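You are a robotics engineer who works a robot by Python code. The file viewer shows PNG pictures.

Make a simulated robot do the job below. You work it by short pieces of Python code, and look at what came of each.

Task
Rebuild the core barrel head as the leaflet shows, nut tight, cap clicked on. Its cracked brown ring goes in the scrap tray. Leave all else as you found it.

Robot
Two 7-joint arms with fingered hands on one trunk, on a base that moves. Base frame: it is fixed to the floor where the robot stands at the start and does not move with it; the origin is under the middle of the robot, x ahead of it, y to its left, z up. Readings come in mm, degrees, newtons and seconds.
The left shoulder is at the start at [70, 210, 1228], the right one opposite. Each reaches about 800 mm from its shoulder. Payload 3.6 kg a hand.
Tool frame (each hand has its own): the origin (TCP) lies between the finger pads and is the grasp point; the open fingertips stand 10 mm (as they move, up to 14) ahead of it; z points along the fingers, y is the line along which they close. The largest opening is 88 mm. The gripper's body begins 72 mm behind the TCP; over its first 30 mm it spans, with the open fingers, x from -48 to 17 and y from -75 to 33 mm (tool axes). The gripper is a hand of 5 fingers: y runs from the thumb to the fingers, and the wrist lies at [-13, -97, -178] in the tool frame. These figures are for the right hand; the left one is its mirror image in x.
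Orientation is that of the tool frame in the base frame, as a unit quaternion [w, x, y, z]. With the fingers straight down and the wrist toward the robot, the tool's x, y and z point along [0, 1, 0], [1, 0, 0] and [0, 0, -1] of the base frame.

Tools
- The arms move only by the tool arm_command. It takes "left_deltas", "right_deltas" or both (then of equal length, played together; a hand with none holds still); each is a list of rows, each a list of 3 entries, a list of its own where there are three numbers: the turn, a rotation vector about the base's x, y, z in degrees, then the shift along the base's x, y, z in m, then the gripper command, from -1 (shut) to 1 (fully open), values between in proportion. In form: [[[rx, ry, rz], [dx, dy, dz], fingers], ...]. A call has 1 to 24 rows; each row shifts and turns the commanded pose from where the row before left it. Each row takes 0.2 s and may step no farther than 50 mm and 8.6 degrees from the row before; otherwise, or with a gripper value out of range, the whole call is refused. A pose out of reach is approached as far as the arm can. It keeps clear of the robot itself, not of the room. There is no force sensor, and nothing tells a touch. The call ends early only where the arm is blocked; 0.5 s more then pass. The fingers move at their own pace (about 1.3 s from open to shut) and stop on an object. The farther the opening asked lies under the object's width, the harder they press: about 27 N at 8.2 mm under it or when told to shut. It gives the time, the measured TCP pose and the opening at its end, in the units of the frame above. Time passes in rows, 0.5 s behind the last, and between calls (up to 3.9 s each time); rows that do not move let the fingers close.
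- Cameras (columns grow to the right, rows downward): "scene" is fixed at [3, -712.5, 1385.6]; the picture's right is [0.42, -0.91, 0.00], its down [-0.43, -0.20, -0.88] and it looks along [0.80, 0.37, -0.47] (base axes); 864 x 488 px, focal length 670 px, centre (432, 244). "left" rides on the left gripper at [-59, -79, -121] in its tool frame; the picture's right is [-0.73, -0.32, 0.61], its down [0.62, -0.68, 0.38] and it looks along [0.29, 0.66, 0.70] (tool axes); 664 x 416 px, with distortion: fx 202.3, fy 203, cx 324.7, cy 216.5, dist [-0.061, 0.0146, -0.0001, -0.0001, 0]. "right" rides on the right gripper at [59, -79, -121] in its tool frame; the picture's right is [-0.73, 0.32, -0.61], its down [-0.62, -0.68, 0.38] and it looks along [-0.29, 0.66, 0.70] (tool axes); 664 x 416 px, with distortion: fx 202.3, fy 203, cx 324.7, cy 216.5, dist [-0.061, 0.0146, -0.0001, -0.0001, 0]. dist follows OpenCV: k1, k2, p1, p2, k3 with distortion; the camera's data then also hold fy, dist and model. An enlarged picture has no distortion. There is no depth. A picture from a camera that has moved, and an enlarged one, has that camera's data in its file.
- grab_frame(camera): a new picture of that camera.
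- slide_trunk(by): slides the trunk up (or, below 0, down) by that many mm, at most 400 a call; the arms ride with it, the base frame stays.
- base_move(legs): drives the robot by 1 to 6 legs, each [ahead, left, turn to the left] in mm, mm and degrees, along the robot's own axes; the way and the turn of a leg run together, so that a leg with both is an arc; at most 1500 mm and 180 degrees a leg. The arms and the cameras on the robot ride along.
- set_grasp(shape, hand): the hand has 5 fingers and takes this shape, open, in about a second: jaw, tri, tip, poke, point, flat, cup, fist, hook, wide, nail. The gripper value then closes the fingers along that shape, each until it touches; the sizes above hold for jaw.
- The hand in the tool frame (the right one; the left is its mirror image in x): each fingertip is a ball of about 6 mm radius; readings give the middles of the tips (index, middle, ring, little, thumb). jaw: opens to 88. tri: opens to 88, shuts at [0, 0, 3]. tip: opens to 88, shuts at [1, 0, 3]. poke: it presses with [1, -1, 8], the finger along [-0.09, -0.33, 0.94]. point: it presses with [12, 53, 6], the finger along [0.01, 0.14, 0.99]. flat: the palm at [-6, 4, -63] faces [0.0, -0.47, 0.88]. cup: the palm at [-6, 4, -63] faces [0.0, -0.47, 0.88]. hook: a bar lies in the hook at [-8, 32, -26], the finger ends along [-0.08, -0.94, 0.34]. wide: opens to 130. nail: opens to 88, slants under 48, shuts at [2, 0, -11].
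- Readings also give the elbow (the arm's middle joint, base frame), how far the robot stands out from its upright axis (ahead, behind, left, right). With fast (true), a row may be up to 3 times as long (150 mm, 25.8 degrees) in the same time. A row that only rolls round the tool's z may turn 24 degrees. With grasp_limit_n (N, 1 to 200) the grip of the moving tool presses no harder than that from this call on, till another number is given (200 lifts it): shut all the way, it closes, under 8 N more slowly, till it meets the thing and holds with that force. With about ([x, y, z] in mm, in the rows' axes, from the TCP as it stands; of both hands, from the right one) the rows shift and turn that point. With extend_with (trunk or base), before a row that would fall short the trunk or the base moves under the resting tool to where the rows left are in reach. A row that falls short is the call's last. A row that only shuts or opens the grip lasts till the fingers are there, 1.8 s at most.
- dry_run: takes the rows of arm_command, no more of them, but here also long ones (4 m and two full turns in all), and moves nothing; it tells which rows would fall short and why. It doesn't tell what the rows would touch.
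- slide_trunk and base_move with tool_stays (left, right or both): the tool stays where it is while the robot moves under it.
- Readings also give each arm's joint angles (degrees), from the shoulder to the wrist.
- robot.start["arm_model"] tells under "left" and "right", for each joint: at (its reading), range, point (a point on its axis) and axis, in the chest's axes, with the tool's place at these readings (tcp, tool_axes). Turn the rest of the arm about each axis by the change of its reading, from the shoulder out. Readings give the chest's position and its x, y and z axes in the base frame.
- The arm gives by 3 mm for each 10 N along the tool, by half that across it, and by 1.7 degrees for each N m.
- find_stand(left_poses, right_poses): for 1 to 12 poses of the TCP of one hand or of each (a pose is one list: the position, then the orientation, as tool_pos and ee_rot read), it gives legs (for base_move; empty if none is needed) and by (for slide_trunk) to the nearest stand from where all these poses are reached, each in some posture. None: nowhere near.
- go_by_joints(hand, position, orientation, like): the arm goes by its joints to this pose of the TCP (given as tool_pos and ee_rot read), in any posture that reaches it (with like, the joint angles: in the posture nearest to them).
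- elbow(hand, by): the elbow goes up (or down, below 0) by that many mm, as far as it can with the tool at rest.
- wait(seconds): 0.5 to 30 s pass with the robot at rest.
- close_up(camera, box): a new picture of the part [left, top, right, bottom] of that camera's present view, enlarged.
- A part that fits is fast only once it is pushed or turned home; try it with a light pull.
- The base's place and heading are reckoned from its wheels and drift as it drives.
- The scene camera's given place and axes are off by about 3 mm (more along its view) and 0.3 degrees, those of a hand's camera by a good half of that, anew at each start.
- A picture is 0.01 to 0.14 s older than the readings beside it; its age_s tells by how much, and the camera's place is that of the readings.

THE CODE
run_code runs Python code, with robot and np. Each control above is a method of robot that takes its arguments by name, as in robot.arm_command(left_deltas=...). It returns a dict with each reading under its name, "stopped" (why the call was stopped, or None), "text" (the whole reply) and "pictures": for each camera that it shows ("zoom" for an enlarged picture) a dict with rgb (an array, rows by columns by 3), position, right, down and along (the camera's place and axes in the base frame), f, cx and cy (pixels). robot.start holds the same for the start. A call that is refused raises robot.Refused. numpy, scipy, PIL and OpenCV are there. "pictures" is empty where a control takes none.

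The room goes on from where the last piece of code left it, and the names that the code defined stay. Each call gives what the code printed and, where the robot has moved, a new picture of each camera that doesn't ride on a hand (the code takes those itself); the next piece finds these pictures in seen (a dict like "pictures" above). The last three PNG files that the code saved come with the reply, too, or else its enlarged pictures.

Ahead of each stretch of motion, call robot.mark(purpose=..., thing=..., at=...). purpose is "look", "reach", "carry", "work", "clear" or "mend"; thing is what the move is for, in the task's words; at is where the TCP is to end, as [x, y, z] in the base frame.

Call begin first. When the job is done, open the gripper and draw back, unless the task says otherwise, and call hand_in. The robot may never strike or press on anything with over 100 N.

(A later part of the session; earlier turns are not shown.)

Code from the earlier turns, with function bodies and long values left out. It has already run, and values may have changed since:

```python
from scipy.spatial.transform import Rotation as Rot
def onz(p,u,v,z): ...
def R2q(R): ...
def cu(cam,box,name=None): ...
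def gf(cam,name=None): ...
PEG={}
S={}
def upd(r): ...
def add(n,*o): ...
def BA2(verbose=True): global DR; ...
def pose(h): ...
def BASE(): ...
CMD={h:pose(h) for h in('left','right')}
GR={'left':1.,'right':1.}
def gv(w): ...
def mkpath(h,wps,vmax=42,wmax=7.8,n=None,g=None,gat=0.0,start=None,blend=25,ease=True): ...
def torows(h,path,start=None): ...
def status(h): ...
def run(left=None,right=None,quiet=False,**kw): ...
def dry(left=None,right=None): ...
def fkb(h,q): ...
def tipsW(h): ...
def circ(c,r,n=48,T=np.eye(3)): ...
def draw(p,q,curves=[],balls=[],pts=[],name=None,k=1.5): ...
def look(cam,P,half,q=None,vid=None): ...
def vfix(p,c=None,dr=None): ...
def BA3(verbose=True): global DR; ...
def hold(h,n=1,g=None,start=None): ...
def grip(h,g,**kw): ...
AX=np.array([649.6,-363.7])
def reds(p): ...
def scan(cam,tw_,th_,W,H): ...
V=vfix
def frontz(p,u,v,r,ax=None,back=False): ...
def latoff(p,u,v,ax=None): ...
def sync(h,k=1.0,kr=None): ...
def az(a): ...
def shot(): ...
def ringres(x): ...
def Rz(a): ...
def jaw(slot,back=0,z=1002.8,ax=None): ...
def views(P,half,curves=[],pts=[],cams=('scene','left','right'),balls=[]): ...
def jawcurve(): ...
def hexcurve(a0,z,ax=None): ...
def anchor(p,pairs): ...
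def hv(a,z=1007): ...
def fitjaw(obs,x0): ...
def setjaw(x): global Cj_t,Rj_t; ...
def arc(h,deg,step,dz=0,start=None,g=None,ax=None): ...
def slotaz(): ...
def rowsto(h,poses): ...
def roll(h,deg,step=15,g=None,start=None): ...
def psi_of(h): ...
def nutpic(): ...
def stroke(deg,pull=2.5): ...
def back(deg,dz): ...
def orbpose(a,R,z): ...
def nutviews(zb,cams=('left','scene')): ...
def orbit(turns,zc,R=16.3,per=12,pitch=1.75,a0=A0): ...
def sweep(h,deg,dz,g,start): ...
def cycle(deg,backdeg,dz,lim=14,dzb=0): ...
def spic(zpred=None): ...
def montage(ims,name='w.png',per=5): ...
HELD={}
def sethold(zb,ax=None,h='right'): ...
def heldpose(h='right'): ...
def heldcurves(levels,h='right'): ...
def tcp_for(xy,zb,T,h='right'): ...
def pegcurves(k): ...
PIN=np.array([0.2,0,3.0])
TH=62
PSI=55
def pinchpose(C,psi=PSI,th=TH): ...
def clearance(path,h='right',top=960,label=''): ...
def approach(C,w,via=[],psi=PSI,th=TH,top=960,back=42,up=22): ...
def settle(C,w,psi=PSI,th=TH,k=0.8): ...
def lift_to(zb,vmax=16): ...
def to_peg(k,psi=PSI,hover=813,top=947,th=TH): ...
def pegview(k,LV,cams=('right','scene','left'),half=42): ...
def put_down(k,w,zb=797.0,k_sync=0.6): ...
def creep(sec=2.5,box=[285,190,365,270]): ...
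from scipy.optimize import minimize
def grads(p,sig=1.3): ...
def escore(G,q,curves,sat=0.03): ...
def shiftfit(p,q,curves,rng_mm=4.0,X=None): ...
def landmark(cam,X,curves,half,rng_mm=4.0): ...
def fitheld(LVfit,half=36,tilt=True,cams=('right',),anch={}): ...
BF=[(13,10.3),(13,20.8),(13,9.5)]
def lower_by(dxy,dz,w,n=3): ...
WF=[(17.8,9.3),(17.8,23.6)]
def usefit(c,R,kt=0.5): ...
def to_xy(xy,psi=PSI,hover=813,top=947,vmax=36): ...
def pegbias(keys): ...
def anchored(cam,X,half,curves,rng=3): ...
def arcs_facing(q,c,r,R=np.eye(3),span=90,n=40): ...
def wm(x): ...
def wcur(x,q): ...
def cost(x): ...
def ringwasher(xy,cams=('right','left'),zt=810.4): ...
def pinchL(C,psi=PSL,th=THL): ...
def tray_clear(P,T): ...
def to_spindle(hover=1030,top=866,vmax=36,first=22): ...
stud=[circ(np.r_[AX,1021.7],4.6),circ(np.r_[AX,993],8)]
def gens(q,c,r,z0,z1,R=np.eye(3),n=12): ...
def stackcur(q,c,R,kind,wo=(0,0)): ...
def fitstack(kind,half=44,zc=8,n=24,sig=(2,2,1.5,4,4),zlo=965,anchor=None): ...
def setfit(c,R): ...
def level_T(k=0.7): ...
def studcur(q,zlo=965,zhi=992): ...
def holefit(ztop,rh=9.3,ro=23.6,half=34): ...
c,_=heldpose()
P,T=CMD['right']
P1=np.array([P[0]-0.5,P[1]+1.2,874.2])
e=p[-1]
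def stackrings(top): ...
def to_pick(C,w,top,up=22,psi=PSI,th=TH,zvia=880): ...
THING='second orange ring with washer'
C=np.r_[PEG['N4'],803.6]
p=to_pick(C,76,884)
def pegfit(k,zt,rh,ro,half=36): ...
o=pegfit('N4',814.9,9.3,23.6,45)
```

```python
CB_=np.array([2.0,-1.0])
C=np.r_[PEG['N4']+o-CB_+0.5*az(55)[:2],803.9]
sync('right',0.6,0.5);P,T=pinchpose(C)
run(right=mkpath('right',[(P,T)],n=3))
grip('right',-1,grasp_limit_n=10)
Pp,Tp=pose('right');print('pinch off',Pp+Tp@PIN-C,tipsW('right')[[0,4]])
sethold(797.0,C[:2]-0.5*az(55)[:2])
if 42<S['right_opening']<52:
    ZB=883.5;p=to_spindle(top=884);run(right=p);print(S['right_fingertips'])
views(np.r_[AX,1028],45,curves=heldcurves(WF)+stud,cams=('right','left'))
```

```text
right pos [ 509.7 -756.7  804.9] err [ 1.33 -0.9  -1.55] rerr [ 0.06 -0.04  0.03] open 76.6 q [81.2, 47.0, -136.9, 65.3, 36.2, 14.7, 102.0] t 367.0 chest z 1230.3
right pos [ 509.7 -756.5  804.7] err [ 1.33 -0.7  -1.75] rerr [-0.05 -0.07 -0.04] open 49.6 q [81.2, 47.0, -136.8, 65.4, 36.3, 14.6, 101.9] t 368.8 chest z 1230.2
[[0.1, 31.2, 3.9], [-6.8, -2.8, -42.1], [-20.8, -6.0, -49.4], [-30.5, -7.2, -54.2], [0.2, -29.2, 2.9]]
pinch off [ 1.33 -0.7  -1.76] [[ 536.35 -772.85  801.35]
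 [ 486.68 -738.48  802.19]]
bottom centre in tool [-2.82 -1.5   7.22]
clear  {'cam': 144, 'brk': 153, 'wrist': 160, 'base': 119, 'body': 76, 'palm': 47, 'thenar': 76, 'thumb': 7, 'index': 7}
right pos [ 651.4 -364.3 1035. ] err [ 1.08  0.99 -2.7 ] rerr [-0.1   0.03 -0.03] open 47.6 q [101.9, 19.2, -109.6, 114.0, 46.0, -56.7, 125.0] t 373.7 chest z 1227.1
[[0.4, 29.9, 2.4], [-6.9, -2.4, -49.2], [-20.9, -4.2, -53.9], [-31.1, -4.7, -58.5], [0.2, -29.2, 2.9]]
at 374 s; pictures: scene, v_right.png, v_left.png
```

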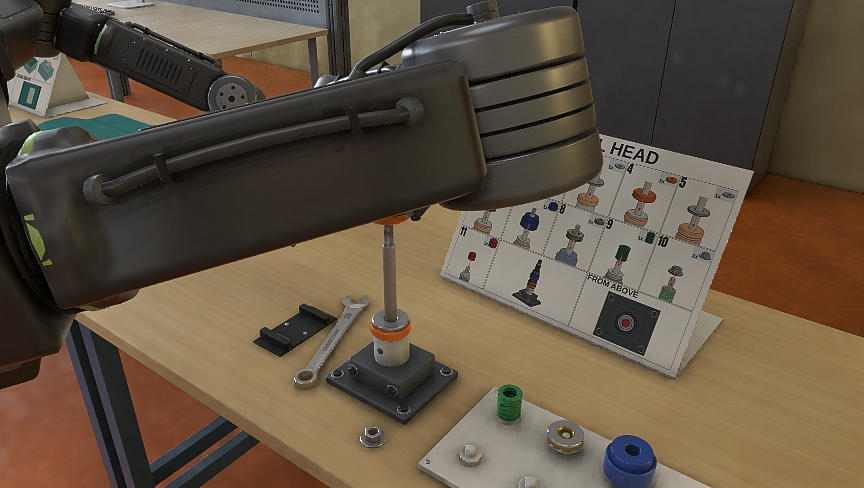

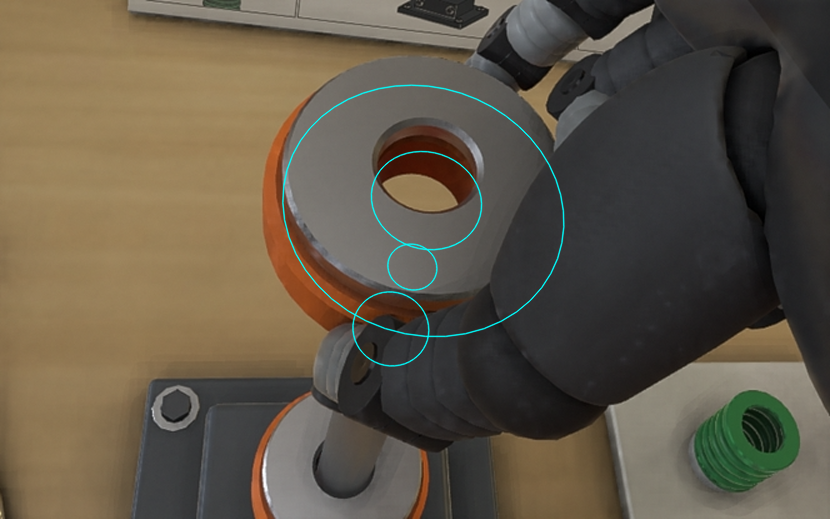

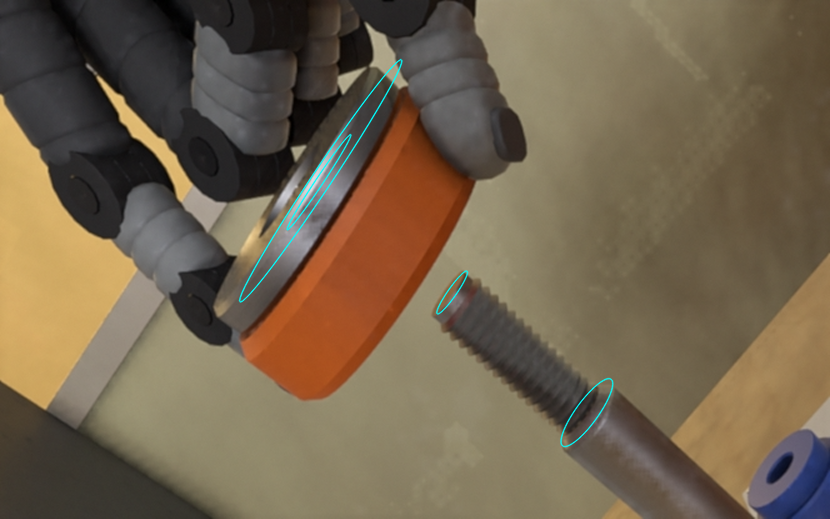

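```python
def shifted(q,d,X):
    ppm=q['f']/((X-q['position'])@q['along']);r=dict(q);r['cx']=q['cx']+d[0]*ppm;r['cy']=q['cy']+d[1]*ppm;return r
def leftanchor(p,q,zlo=965,top=True,zhi=991):
    cur=gens(q,np.r_[AX,0],8,zlo,zhi,n=20)+([arcs_facing(q,np.r_[AX,1021.4],4.6,span=180)]+gens(q,np.r_[AX,0],5.9,998,1016,n=12) if top else [])
    X=np.r_[AX,1010];G=grads(p);g=np.arange(-2.6,2.61,0.2)
    M=np.array([[escore(G,shifted(q,(a,b),X),cur)-0.012*(a*a+b*b) for a in g] for b in g]);i,j=np.unravel_index(M.argmax(),M.shape)
    print('left anchor',round(g[j],1),round(g[i],1),round(M.max(),2));return shifted(q,(g[j],g[i]),X),cur
RB=np.array([1.2,-1.8])
RR=26.4
def stackcur(q,c,R,kind,wo=(0,0)):
    out=[];A=lambda z,r,sp=80,cc=c:arcs_facing(q,cc+R@[0,0,z],r,R,span=sp);side=q['cam']=='left'
    if kind=='rw':
        cw=c+R@[wo[0],wo[1],0]
        if side: out=[A(1.8,RR),A(11.6,RR),A(0,RR-1.7,70),A(14.0,23.8,85,cw),A(17.2,23.8,85,cw)]+gens(q,c,RR,1.8,11.6,R,14)+gens(q,cw,23.8,14,17.2,R,6)
        else: out=[circ(cw+R@[0,0,17.9],9.3,48,R),circ(cw+R@[0,0,17.9],23.2,72,R),A(1.8,RR,90),A(11.6,RR,90)]
    if kind=='bearing':
        if side: out=[A(0.4,21.),A(3.6,21.),A(9.4,21.),A(12.6,21.)]+gens(q,c,21.,0.4,12.6,R,14)
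        else: out=[circ(c+R@[0,0,z],r,60,R) for z,r in BF]+[A(0.4,21.,80)]
    if kind=='blue':
        if side: out=[A(1.2,27.6),A(23,27.6),A(32,22.7)]+gens(q,c,27.6,1.2,23,R,20)
        else: out=[circ(c+R@[0,0,33.2],9.4,48,R),circ(c+R@[0,0,33.2],22,60,R),A(1.2,27.6,85),A(23,27.6,100)]
    return out
def fitstack(kind,half=44,zc=8,sig=(2.5,2.5,1.2,4,4),zlo=965,x00=(0,0,0)):
    c0,R0=heldpose();data=[]
    for cam in ('right','left'):
        X=c0+[0,0,zc] if cam=='right' else np.r_[AX,(c0[2]+zc+ 1000)/2]
        p=look(cam,X,half if cam=='right' else half+6);q=V(p);q['cam']=cam
        if cam=='left': q,sc=leftanchor(p,q,zlo)
        else: q=shifted(q,RB,X)
        data.append((p,q,grads(p)))
    def mod(x): 
        R=Rot.from_rotvec(np.radians([x[3],x[4],0])).as_matrix()@R0;return c0+R0@[0,0,zc]+x[:3]-R@[0,0,zc],R
    def cost(x):
        c,R=mod(x);return -sum(escore(G,q,stackcur(q,c,R,kind,x[5:7])) for p,q,G in data)+0.02*(x[5]**2+x[6]**2)+0.006*x[2]**2
    rng=np.random.default_rng(1);sg=np.r_[sig,0.5,0.5];X0=rng.normal(size=(2000,7))*sg+np.r_[x00,0,0,0,0];cs=np.array([cost(x) for x in X0]);best=None
    for x0 in X0[np.argsort(cs)[:10]]:
        s=minimize(cost,x0,method='Nelder-Mead',options=dict(xatol=.03,fatol=1e-4,maxfev=700,initial_simplex=x0+np.r_[np.zeros((1,7)),np.diag([.5,.5,.5,2,2,.4,.4])]))
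        if best is None or s.fun<best.fun: best=s
    x=best.x;c,R=mod(x);print('fit',x,'score',round(-best.fun,2),'bottom centre - axis',c[:2]-AX,'z',round(c[2],1),'axis',R[:,2])
    for p,q,G in data: draw(p,q,curves=stackcur(q,c,R,kind,x[5:7])+(sc if p['cam']=='left' else []),name='f_'+p['cam']+'.png',k=1.25)
    return c,R,x
c,R,x=fitstack('rw',x00=(3,0,0))
views(np.r_[AX,1025],40,curves=[circ(c+R@[0,0,1.8],RR,48,R)]+stud,cams=('scene',));
```

```text
left anchor -1.0 0.0 0.67
fit [ 3.96  0.85  1.71 -1.32  0.26 -0.38  0.02] score 1.05 bottom centre - axis [5.   1.64] z 1029.0 axis [0.01 0.02 1.  ]
at 374 s; pictures: f_right.png, f_left.png, v_scene.png
```

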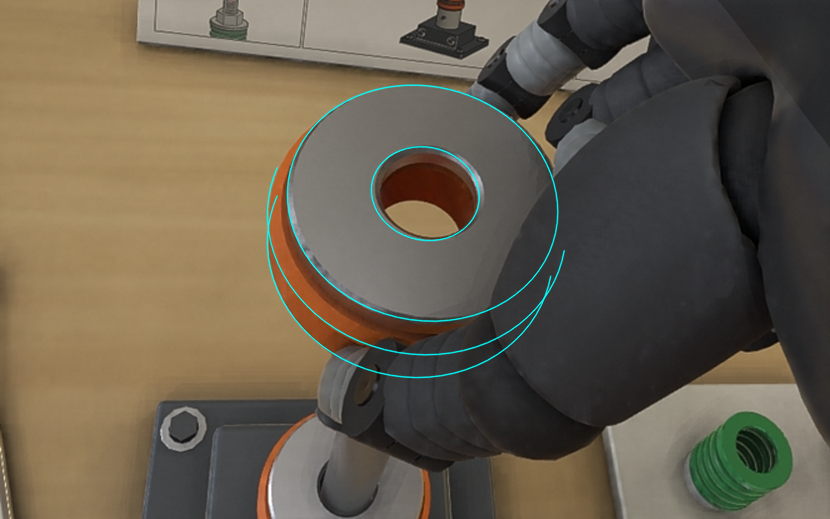

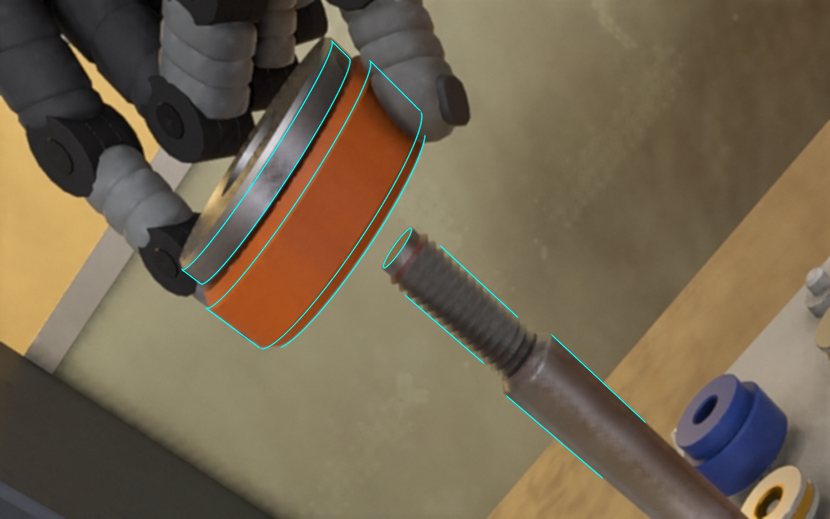

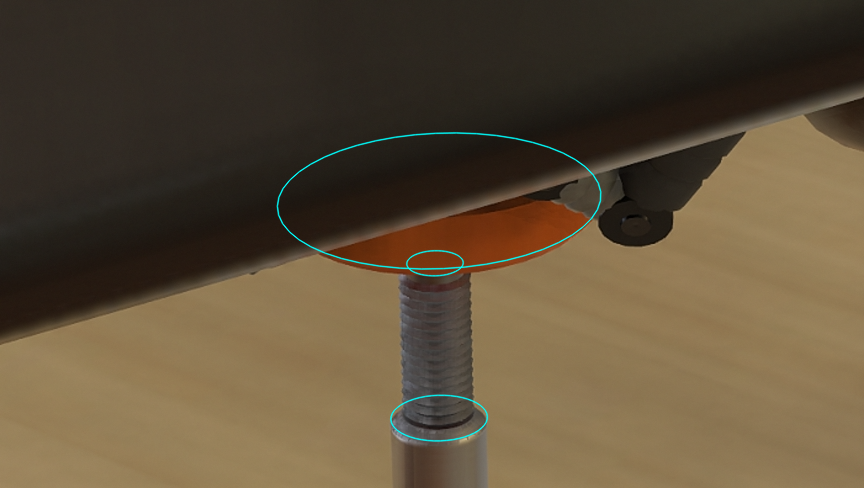

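```python
def thread_on(c,zb=1000,dxy=None):
    P,T=CMD['right'];d=np.r_[AX-c[:2] if dxy is None else dxy,0]
    Pa=P+d+[0,0,min(0,1025.5-c[2])];Pb=P+d+[0,0,zb-c[2]]
    p=mkpath('right',[(Pa,T)],n=2);p+=mkpath('right',[(Pb,T)],vmax=10,start=p[-1][:2]);run(right=p);print(S['right_fingertips'])
setfit(c+[0,0,-0.6],R);thread_on(c+[-0.2,-0.2,-0.6])
c,R=heldpose();off=holefit(c[2]+17.9,ro=23.2)
views(np.r_[AX,1010],42,curves=heldcurves([(17.9,9.3),(17.9,23.2),(1.8,RR)])+stud,cams=('left','scene'));
```

```text
right pos [ 645.4 -365.6 1008.8] err [-0.12  1.14 -0.49] rerr [-0.1   0.03 -0.03] open 47.2 q [98.0, 19.9, -110.9, 114.8, 40.6, -57.1, 126.9] t 375.5 chest z 1227.1
[[0.4, 29.9, 2.4], [-6.9, -2.4, -49.2], [-20.9, -4.2, -53.9], [-31.1, -4.7, -58.5], [-1.1, -28.7, 2.9]]
stud shift [ 0.49 -1.77] 0.58 part off axis (np.float64(-3.4), np.float64(0.4)) 0.6
at 375 s; pictures: scene, w.png, v_left.png, v_scene.png
```

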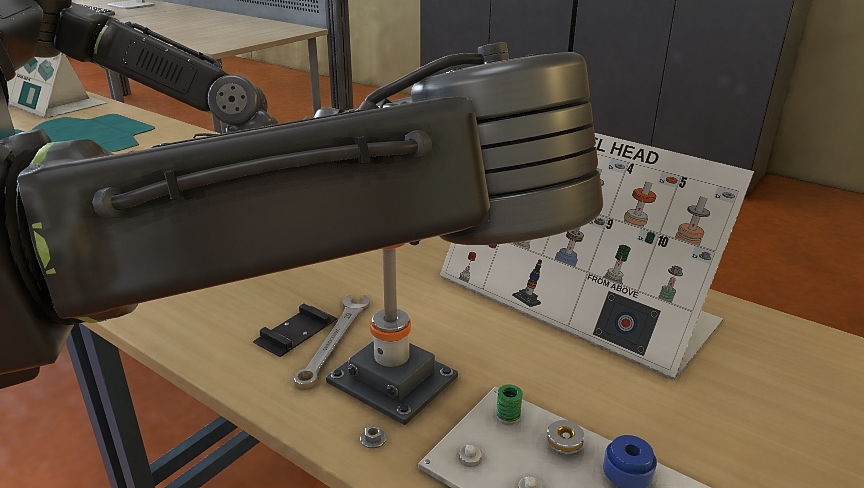

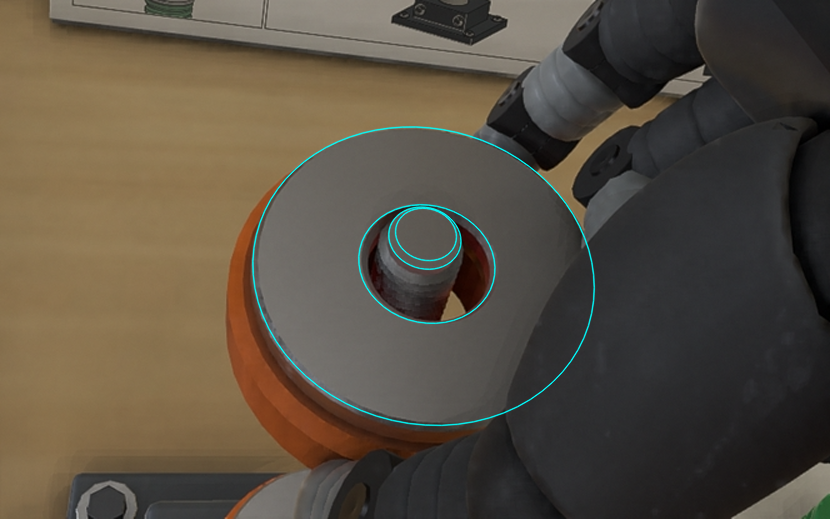

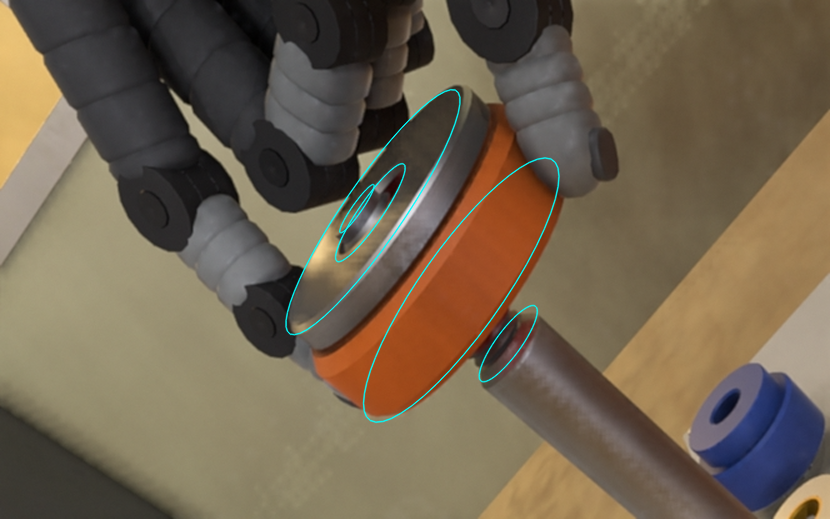

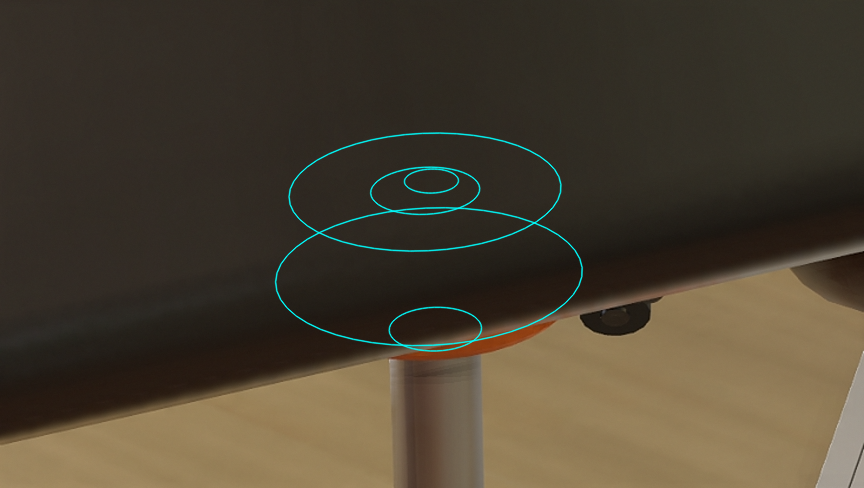

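```python
def over_shoulder(dxy,dz=-32):
    P,T=CMD['right'];P1=P+[dxy[0],dxy[1],-1]
    p=[(P1,T,-1)]+mkpath('right',[(P1+[0,0,dz],T)],vmax=8,start=(P1,T));run(right=p);print(S['right_fingertips'],heldpose()[0])
over_shoulder((1.8,0.0))
views(np.r_[AX,985],42,curves=heldcurves([(17.9,9.3),(17.9,23.2),(1.8,RR)])+stud,cams=('right','left'));
```

```text
right pos [ 646.7 -366.8  974.7] err [-0.62 -0.06 -1.59] rerr [-0.1   0.03 -0.03] open 46.7 q [93.4, 19.0, -112.8, 112.2, 35.0, -56.0, 128.4] t 377.2 chest z 1229.5
[[0.4, 29.9, 2.4], [-6.9, -2.4, -49.2], [-20.9, -4.2, -53.9], [-31.1, -4.7, -58.5], [0.7, -30.4, 3.0]] [ 649.9  -364.56  968.11]
at 377 s; pictures: scene, v_right.png, v_left.png
```

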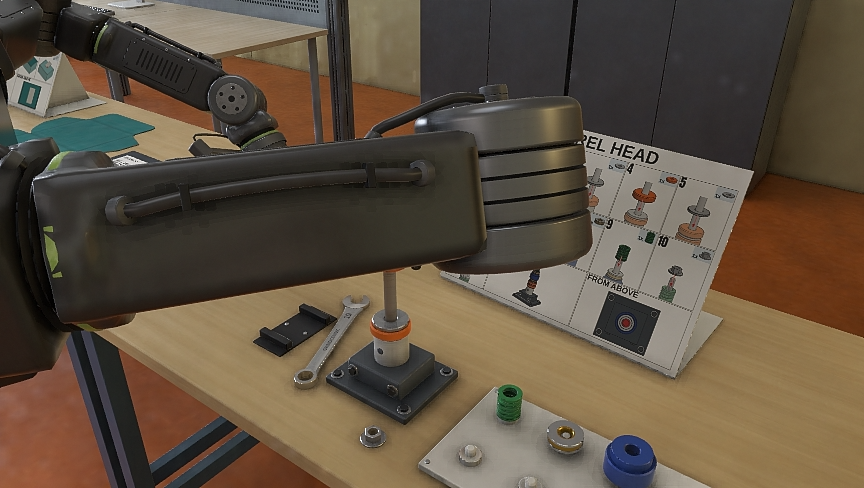

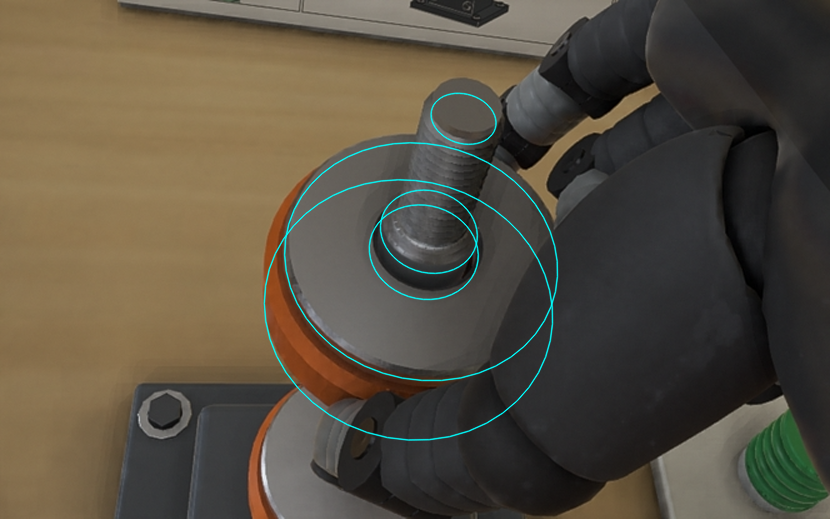

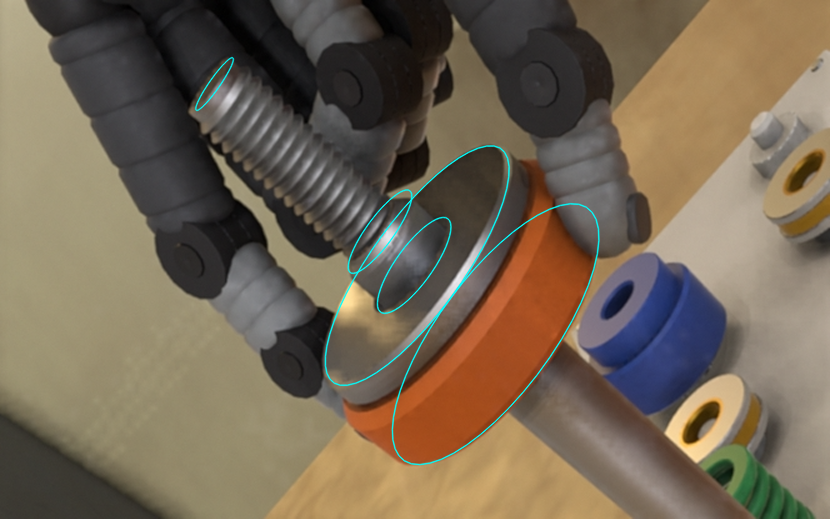

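```python
def slide_home(zb,w,dxy=(0,0)):
    P,T=CMD['right'];c,_=heldpose();P1=P+[dxy[0],dxy[1],zb-c[2]]
    p=mkpath('right',[(P1+[0,0,8],T)],vmax=20);p+=mkpath('right',[(P1,T)],n=2,start=p[-1][:2]);e=p[-1];p+=[e,(e[0],e[1],gv(w))]
    run(right=p)
slide_home(884.0,76)
views(np.r_[AX,885],55,curves=stackrings(902),cams=('left',))
THING='lower bearing';C=np.r_[PEG['N3'],803.6]
p=to_pick(C,64,902);run(right=p)
o=pegfit('N3',810,10.3,20.8,45)
a=cu('left',[200,60,420,200],'l.png')
```

```text
right pos [ 648.4 -366.7  892.3] err [1.08 0.04 0.12] rerr [-0.1   0.03 -0.03] open 77.4 q [82.8, 16.5, -116.7, 104.4, 22.8, -52.9, 132.2] t 380.3 chest z 1228.1
clear  {'cam': 55, 'brk': 81, 'wrist': 98, 'base': 72, 'body': 46, 'palm': 29, 'thenar': 45, 'thumb': 15, 'index': 14}
right pos [ 526.5 -677.5  826.8] err [ 2.06 -0.51 -1.35] rerr [-0.05 -0.07 -0.04] open 68.5 q [81.8, 53.0, -126.5, 87.1, 15.8, -4.9, 116.0] t 383.5 chest z 1227.3
part off peg (camera frame) (np.float64(3.0), np.float64(-2.1)) 0.6
at 383 s; pictures: scene, v_left.png, w.png, l.png
```

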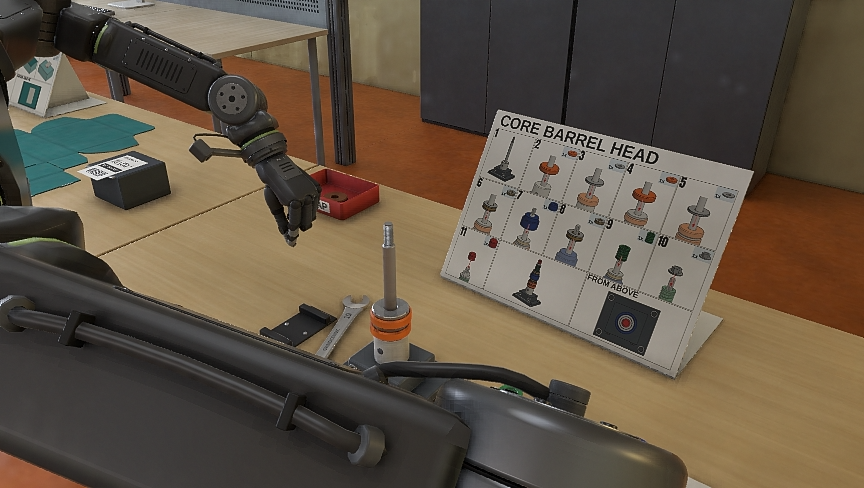

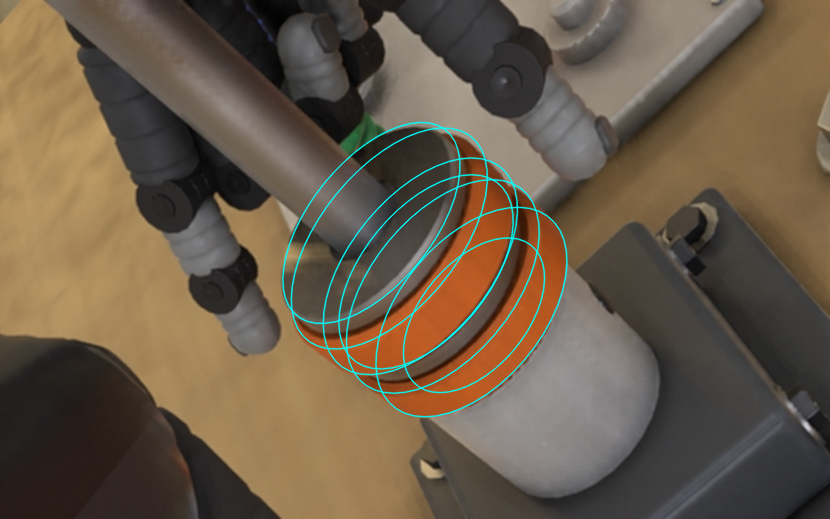

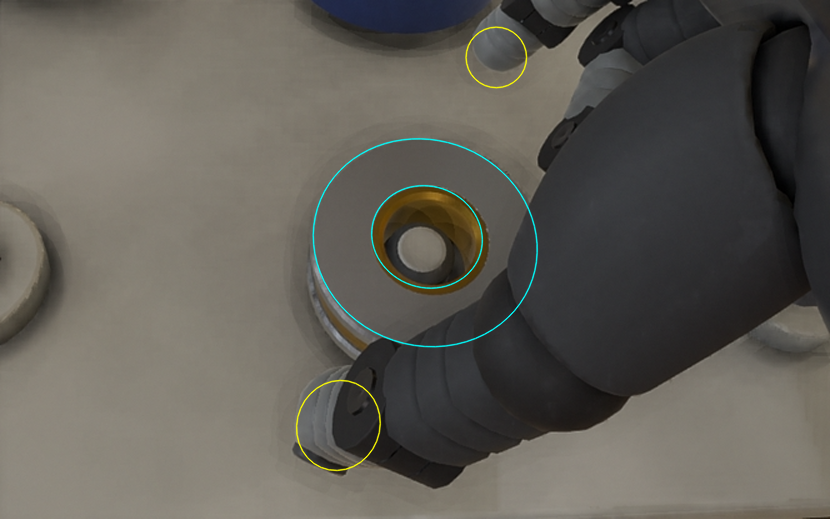

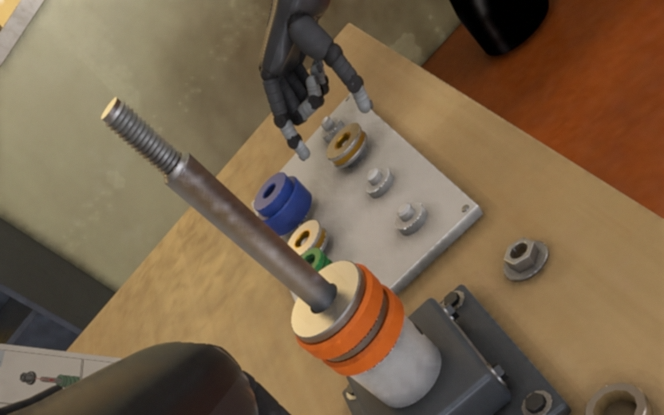

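```python
def pick(C,lim,zb=797.0,fw=1.0):
    sync('right',0.6,0.5);P,T=pinchpose(C+fw*az(55))
    run(right=mkpath('right',[(P,T)],n=3),quiet=True)
    Pp,Tp=pose('right');e=Pp+Tp@PIN-C-fw*az(55);print('pinch off',e)
    grip('right',-1,grasp_limit_n=lim);print(tipsW('right')[[0,4]]);sethold(zb,C[:2])
C=np.r_[PEG['N3']+[0.8,-1.3],804.2]
pick(C,9)
if 30<S['right_opening']<42:
    ZB=901.3;p=to_spindle(top=902);run(right=p);print(S['right_fingertips'])
    c,R,x=fitstack('bearing',half=38,zc=6.5,x00=(1,0,0))
```

```text
pinch off [-0.41  0.57  0.25]
right pos [ 525.9 -677.9  807.8] err [ 0.08 -0.43  1.05] rerr [-0.06 -0.11  0.11] open 31.5 q [75.8, 52.1, -121.7, 83.5, 14.2, -4.1, 115.1] t 387.0 chest z 1227.4
[[-0.7, 19.8, 4.6], [-6.9, -2.8, -44.8], [-19.9, -6.2, -51.2], [-29.5, -7.9, -54.6], [0.0, -27.5, 2.3]]
[[ 543.03 -687.97  803.45]
 [ 503.97 -661.29  805.71]]
bottom centre in tool [-4.28 -0.34  9.95]
clear  {'cam': 147, 'brk': 156, 'wrist': 163, 'base': 122, 'body': 79, 'palm': 50, 'thenar': 79, 'thumb': 10, 'index': 10}
right pos [ 649.4 -364.3 1041.7] err [0.03 0.32 0.9 ] rerr [-0.2  -0.02 -0.05] open 0.1 q [104.7, 19.0, -111.1, 114.7, 47.3, -55.6, 126.4] t 391.5 chest z 1226.2
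[[3.3, -2.1, 2.0], [-7.6, -2.4, -49.3], [-21.4, -2.6, -54.3], [-30.7, -5.2, -58.2], [-5.0, 1.2, 0.7]]
left anchor -0.4 -0.2 0.73
fit [-5.14 -6.95  0.65  2.8  -1.86 -0.08 -0.1 ] score 0.3 bottom centre - axis [-4.89 -6.35] z 1031.6 axis [-0.03 -0.05  1.  ]
at 392 s; pictures: scene, f_right.png, f_left.png
```

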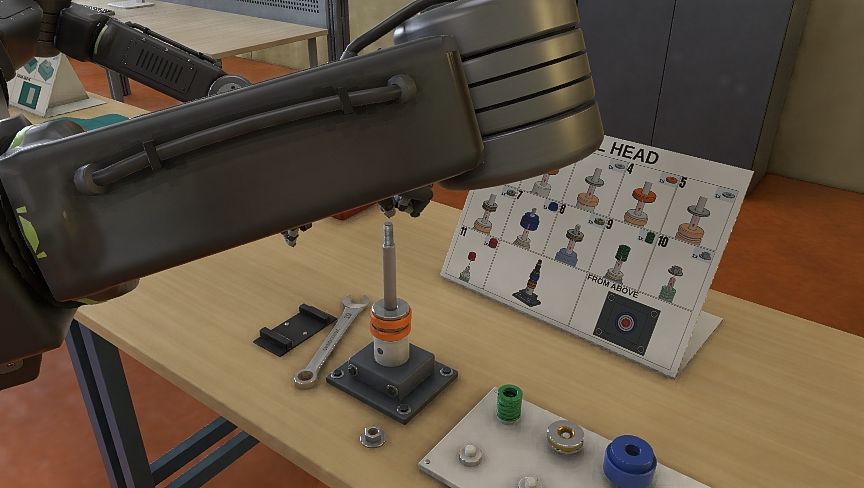

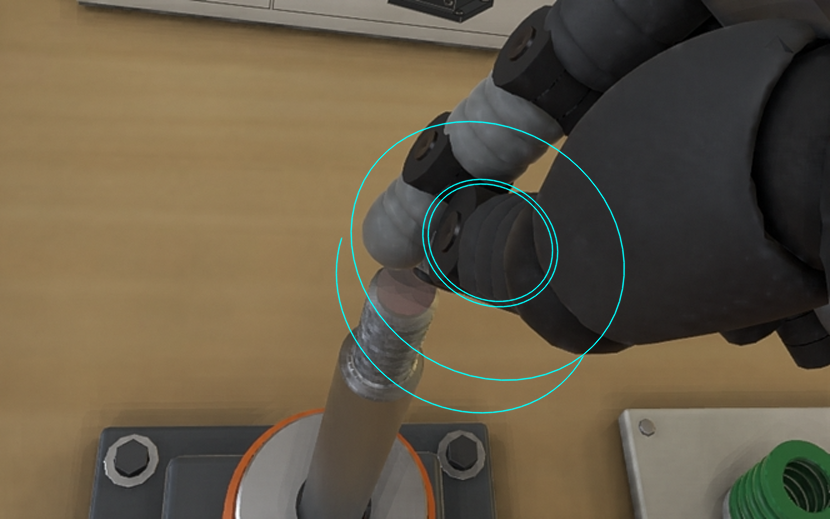

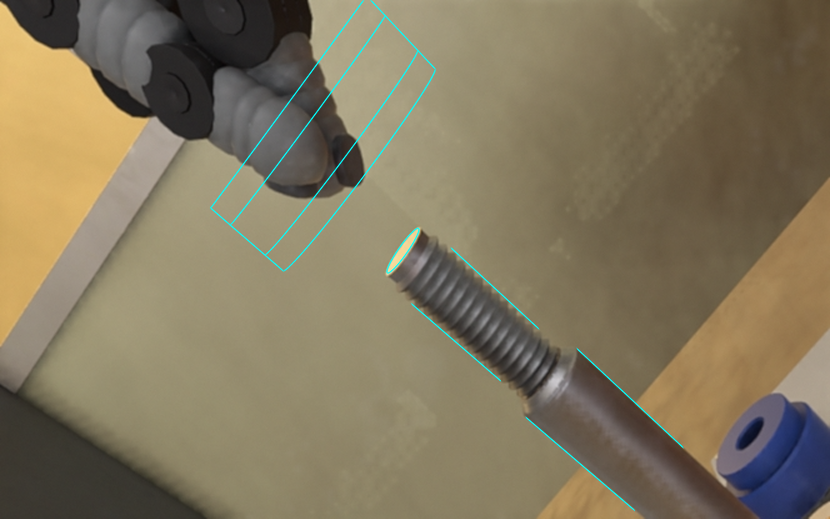

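```python
a=gf('right','r.png');b_=cu('left',[250,70,450,200],'l.png');f=gf('left','l2.png')
```

```text
at 392 s; pictures: r.png, l.png, l2.png
```

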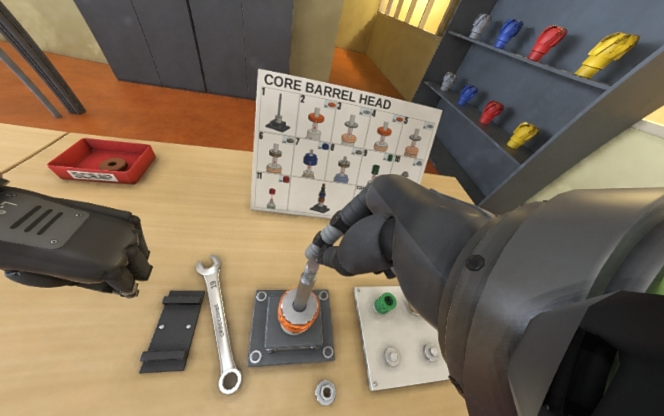

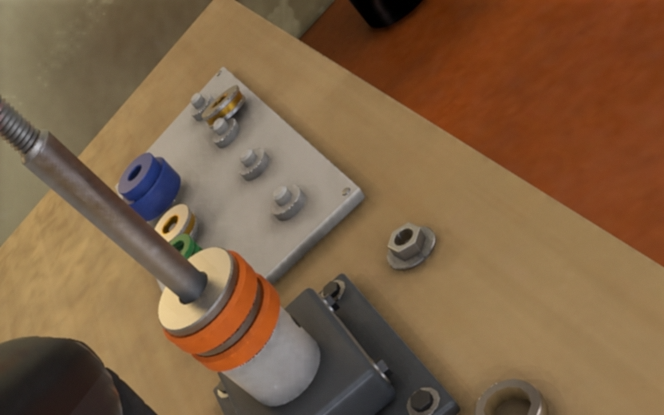

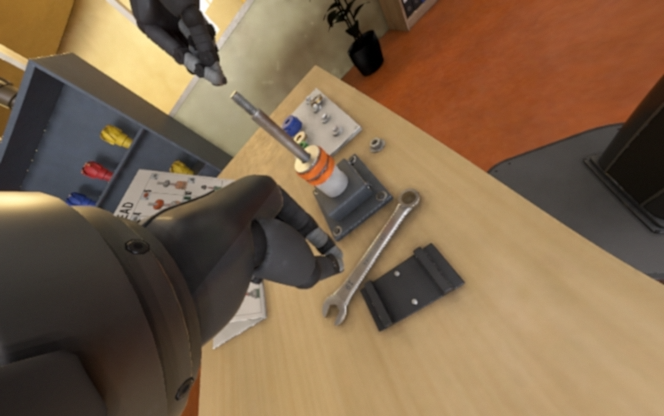

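```python
p=cu('left',[300,85,336,118],'l.png');q=V(p)
draw(p,q,curves=pegcurves('N3')+pegcurves('N4'),name='l.png',k=1.25)
for z in (797,803): print(onz(V(gf('left')),318,101.5,z))
print(S['right_joint angles'])
```

```text
[ 504.84 -695.87  797.  ]
[ 508.15 -682.08  803.  ]
[104.7, 19.0, -111.1, 114.7, 47.3, -55.6, 126.4]
at 392 s; pictures: l.png
```

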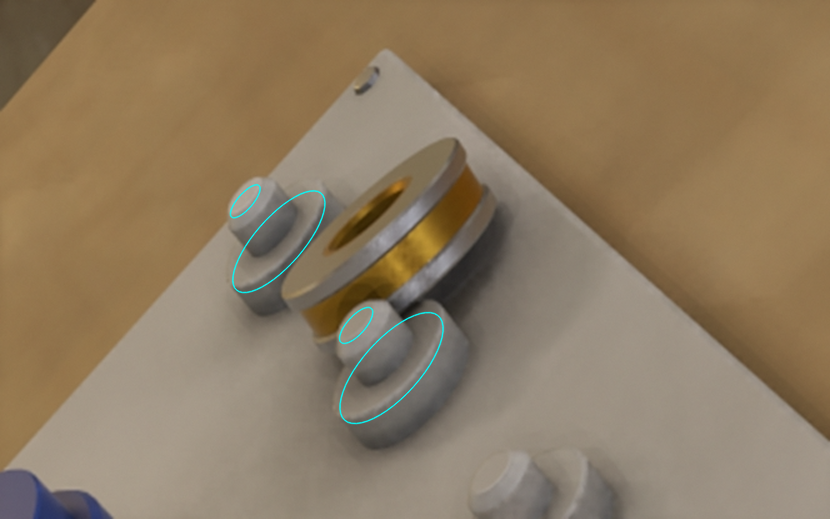

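```python
Cb=np.array([508,-697,800.])
P,T=pinchpose(Cb);robot.mark(purpose='mend',thing='lower bearing',at=list(P))
P0,T0=CMD['right']
p=mkpath('right',[(P0+[-50,-70,5],T),(P+[8,25,95],T),(P+[0,0,38],T)],vmax=42,g=gv(66),gat=0.2);clearance(p,top=902);run(right=p)
views(Cb,48,curves=pegcurves('N3')+pegcurves('N4'),balls=tipsW('right')[[0,4]],cams=('right','left'));
```

```text
clear  {'cam': 150, 'brk': 163, 'wrist': 173, 'base': 132, 'body': 91, 'palm': 62, 'thenar': 87, 'thumb': 16, 'index': 16}
right pos [ 506.3 -699.1  840.8] err [-0.79 -0.8   0.25] rerr [ 0.18 -0.1   0.14] open 64.9 q [86.8, 56.1, -131.3, 87.4, 51.4, -1.0, 80.8] t 395.3 chest z 1224.9
at 395 s; pictures: scene, v_right.png, v_left.png
```

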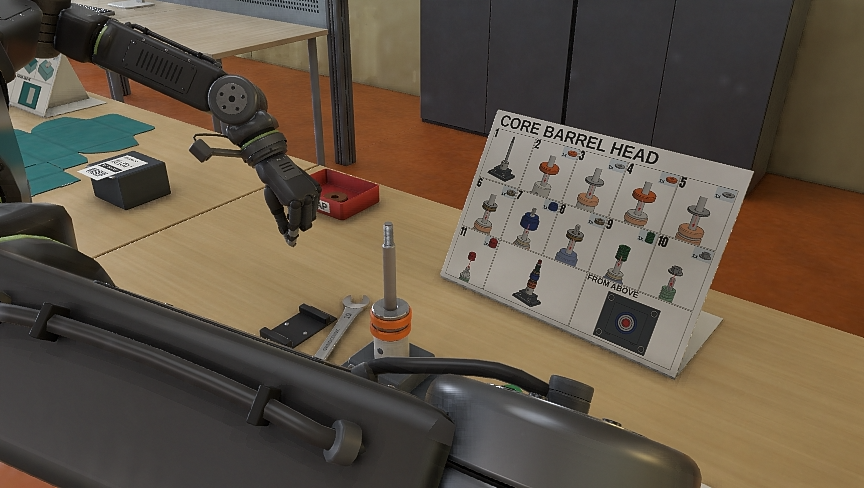

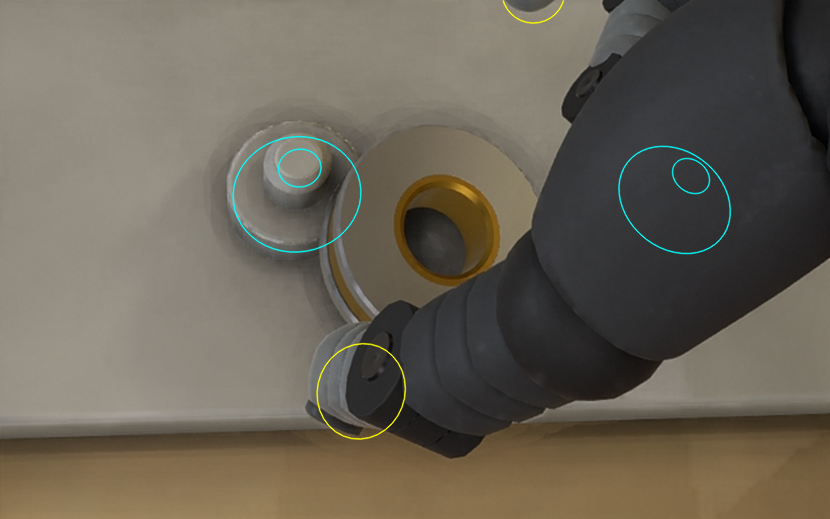

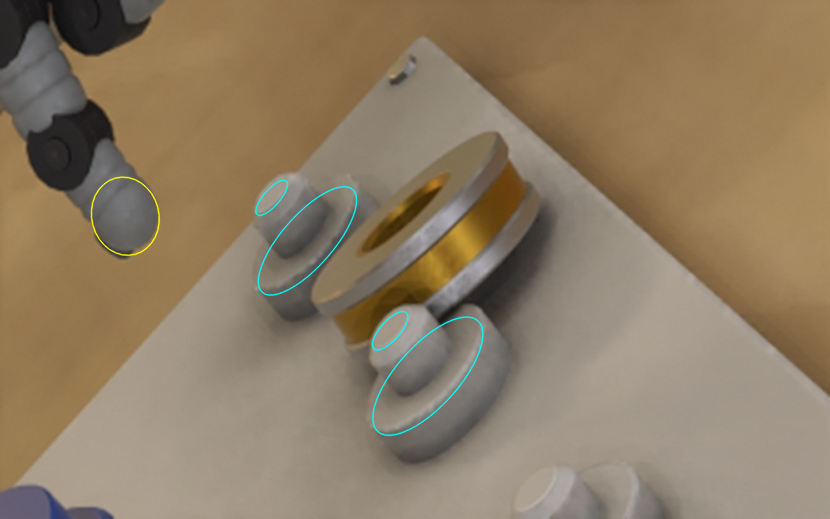

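```python
data=[]
for cam in ('right','left'):
    p=look(cam,Cb+[5,5,0],42);q=V(p);q['cam']=cam;X=np.r_[PEG['N3'],807.3]
    cs=[circ(X,4.3),arcs_facing(q,np.r_[PEG['N3'],796.6],12.8,span=100 if cam=='left' else 70)]+gens(q,X-[0,0,10],6.1,0,8,n=8)
    r,d,s=shiftfit(p,q,cs,3.5,X);print(cam,d,s);data.append((p,r,grads(p),cs))
def mod(x):
    R=Rot.from_rotvec(np.radians([x[3],x[4],0])).as_matrix();return x[:3]-R@[0,0,6.5],R
def bc(q,c,R):
    A=lambda z,r,sp=80:arcs_facing(q,c+R@[0,0,z],r,R,span=sp)
    return [circ(c+R@[0,0,13],10.4,60,R),circ(c+R@[0,0,13],20.6,60,R),A(0.4,21,60),A(9.6,21)]
cost=lambda x:-sum(escore(G,q,bc(q,*mod(x))) for p,q,G,_ in data)
rng=np.random.default_rng(1);X0=np.array([508,-703,800,9,-5])+rng.normal(size=(3000,5))*[2.5,2.5,1.5,4,4];cs_=np.array([cost(x) for x in X0]);best=None
for x0 in X0[np.argsort(cs_)[:10]]:
    s=minimize(cost,x0,method='Nelder-Mead',options=dict(xatol=.03,fatol=1e-4,maxfev=600,initial_simplex=x0+np.r_[np.zeros((1,5)),np.diag([.5,.5,.5,2,2])]))
    if best is None or s.fun<best.fun: best=s
xb=best.x;cb,Rb=mod(xb);print(xb,best.fun,Rb[:,2])
for p,q,G,cs in data: draw(p,q,curves=bc(q,cb,Rb)+cs,name='f_'+p['cam']+'.png',k=1.25)
```

```text
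right [-0.57 -1.89] 0.5104398525697702
left [ 0.04 -1.15] 0.5582097514092778
[ 507.24 -699.78  800.62   10.79   -7.73] -1.1863842907295183 [-0.13 -0.19  0.97]
at 395 s; pictures: f_right.png, f_left.png
```

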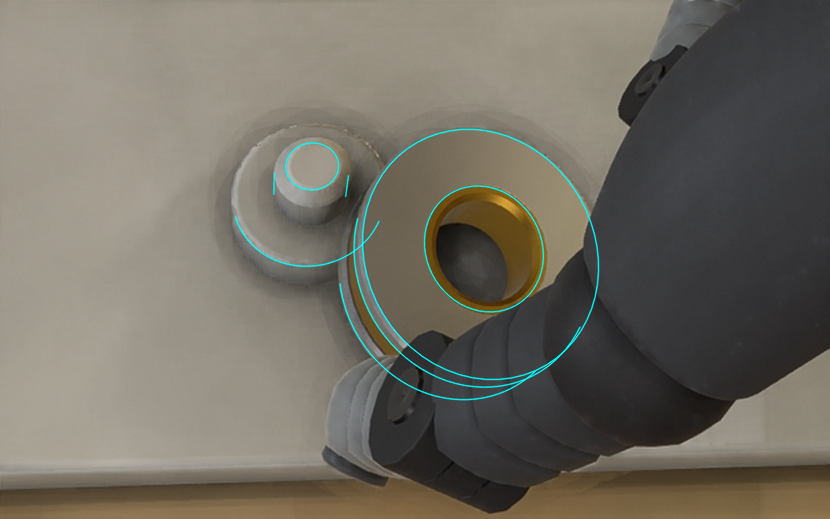

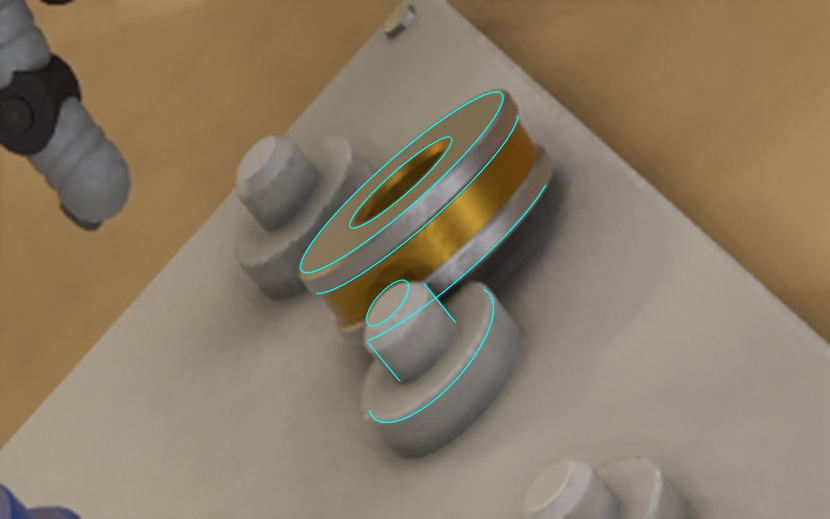

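```python
C=xb[:3]+[0,0,0.2];P,T=pinchpose(C-0.5*az(55),55,59);robot.mark(purpose='mend',thing='lower bearing',at=list(P))
sync('right',0.6,0.5)
run(right=mkpath('right',[(P,T)],n=4))
Pp,Tp=pose('right');e=Pp+Tp@PIN-C;print('pinch off',e,'fw',e@az(55),tipsW('right')[[0,4]])
views(C,45,curves=[circ(cb+Rb@[0,0,13],20.6,60,Rb),circ(C,21,60,Rb),tipsW('right')[[0,4]]],balls=tipsW('right')[[0,4]],cams=('right','left'));
```

```text
right pos [ 505.5 -700.   803.3] err [-0.47  1.6   0.01] rerr [-0.09  0.18  0.28] open 64.9 q [78.7, 52.8, -129.0, 79.1, 51.7, 6.5, 81.1] t 396.6 chest z 1224.9
pinch off [-0.77  1.19  0.  ] fw 0.5319061954622466 [[ 538.24 -721.21  800.81]
 [ 473.58 -676.53  801.7 ]]
at 397 s; pictures: scene, v_right.png, v_left.png
```

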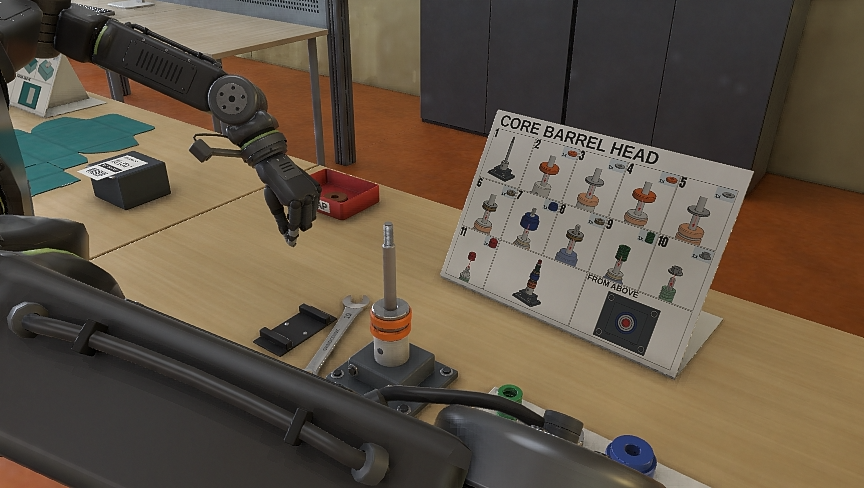

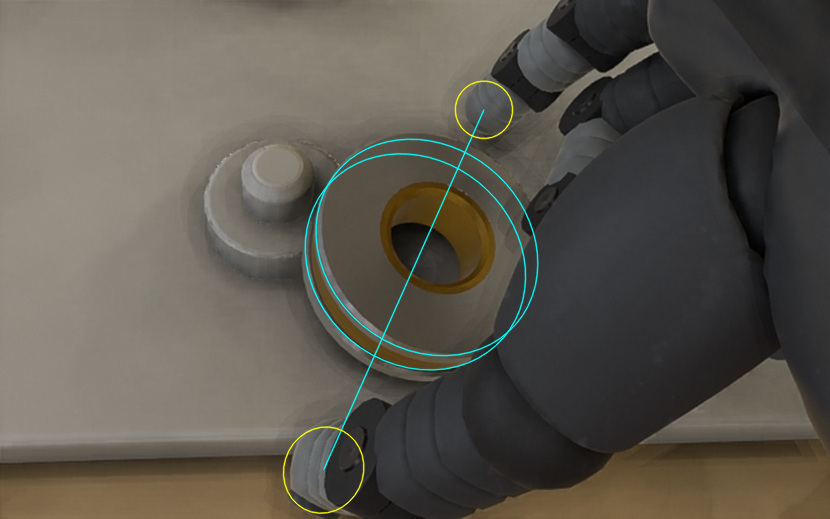

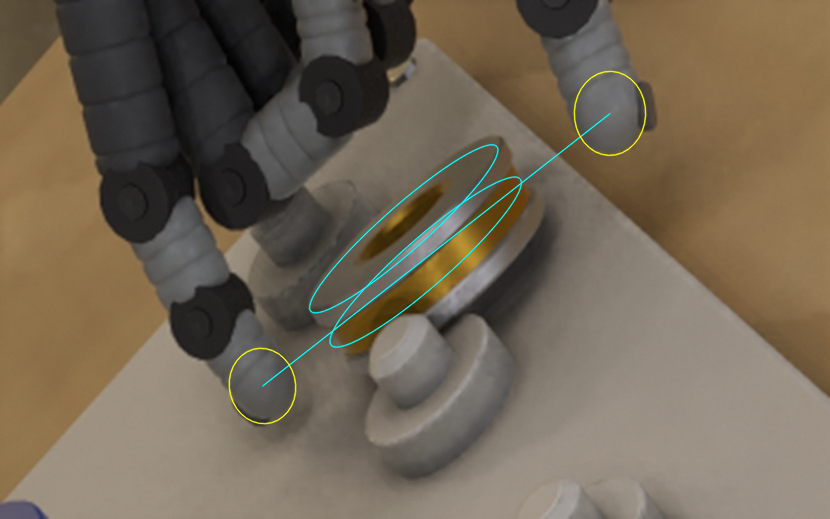

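```python
P,T=CMD['right'];P1=P-1.5*az(55)+[0,0,-0.4]
run(right=[(P1,T,GR['right']),(P1,T,-1)],grasp_limit_n=8);print(S['right_fingertips'],tipsW('right')[[0,4]])
Pp,Tp=pose('right');HELD['right']=(Tp.T@(cb-Pp),Tp.T@Rb)
views(C,42,curves=heldcurves(BF),balls=tipsW('right')[[0,4]],cams=('right','left'));
```

```text
right pos [ 505.  -701.5  802.5] err [-0.11  1.33 -0.39] rerr [-0.09  0.18  0.28] open 34.6 q [78.6, 52.9, -129.0, 79.0, 51.7, 6.6, 81.0] t 398.8 chest z 1224.9
[[-0.3, 21.8, 3.0], [-6.2, -2.5, -44.0], [-20.7, -5.7, -50.2], [-30.5, -6.2, -55.9], [0.3, -25.5, 2.1]] [[ 523.64 -712.86  799.73]
 [ 484.8  -685.88  800.89]]
at 399 s; pictures: scene, v_right.png, v_left.png
```

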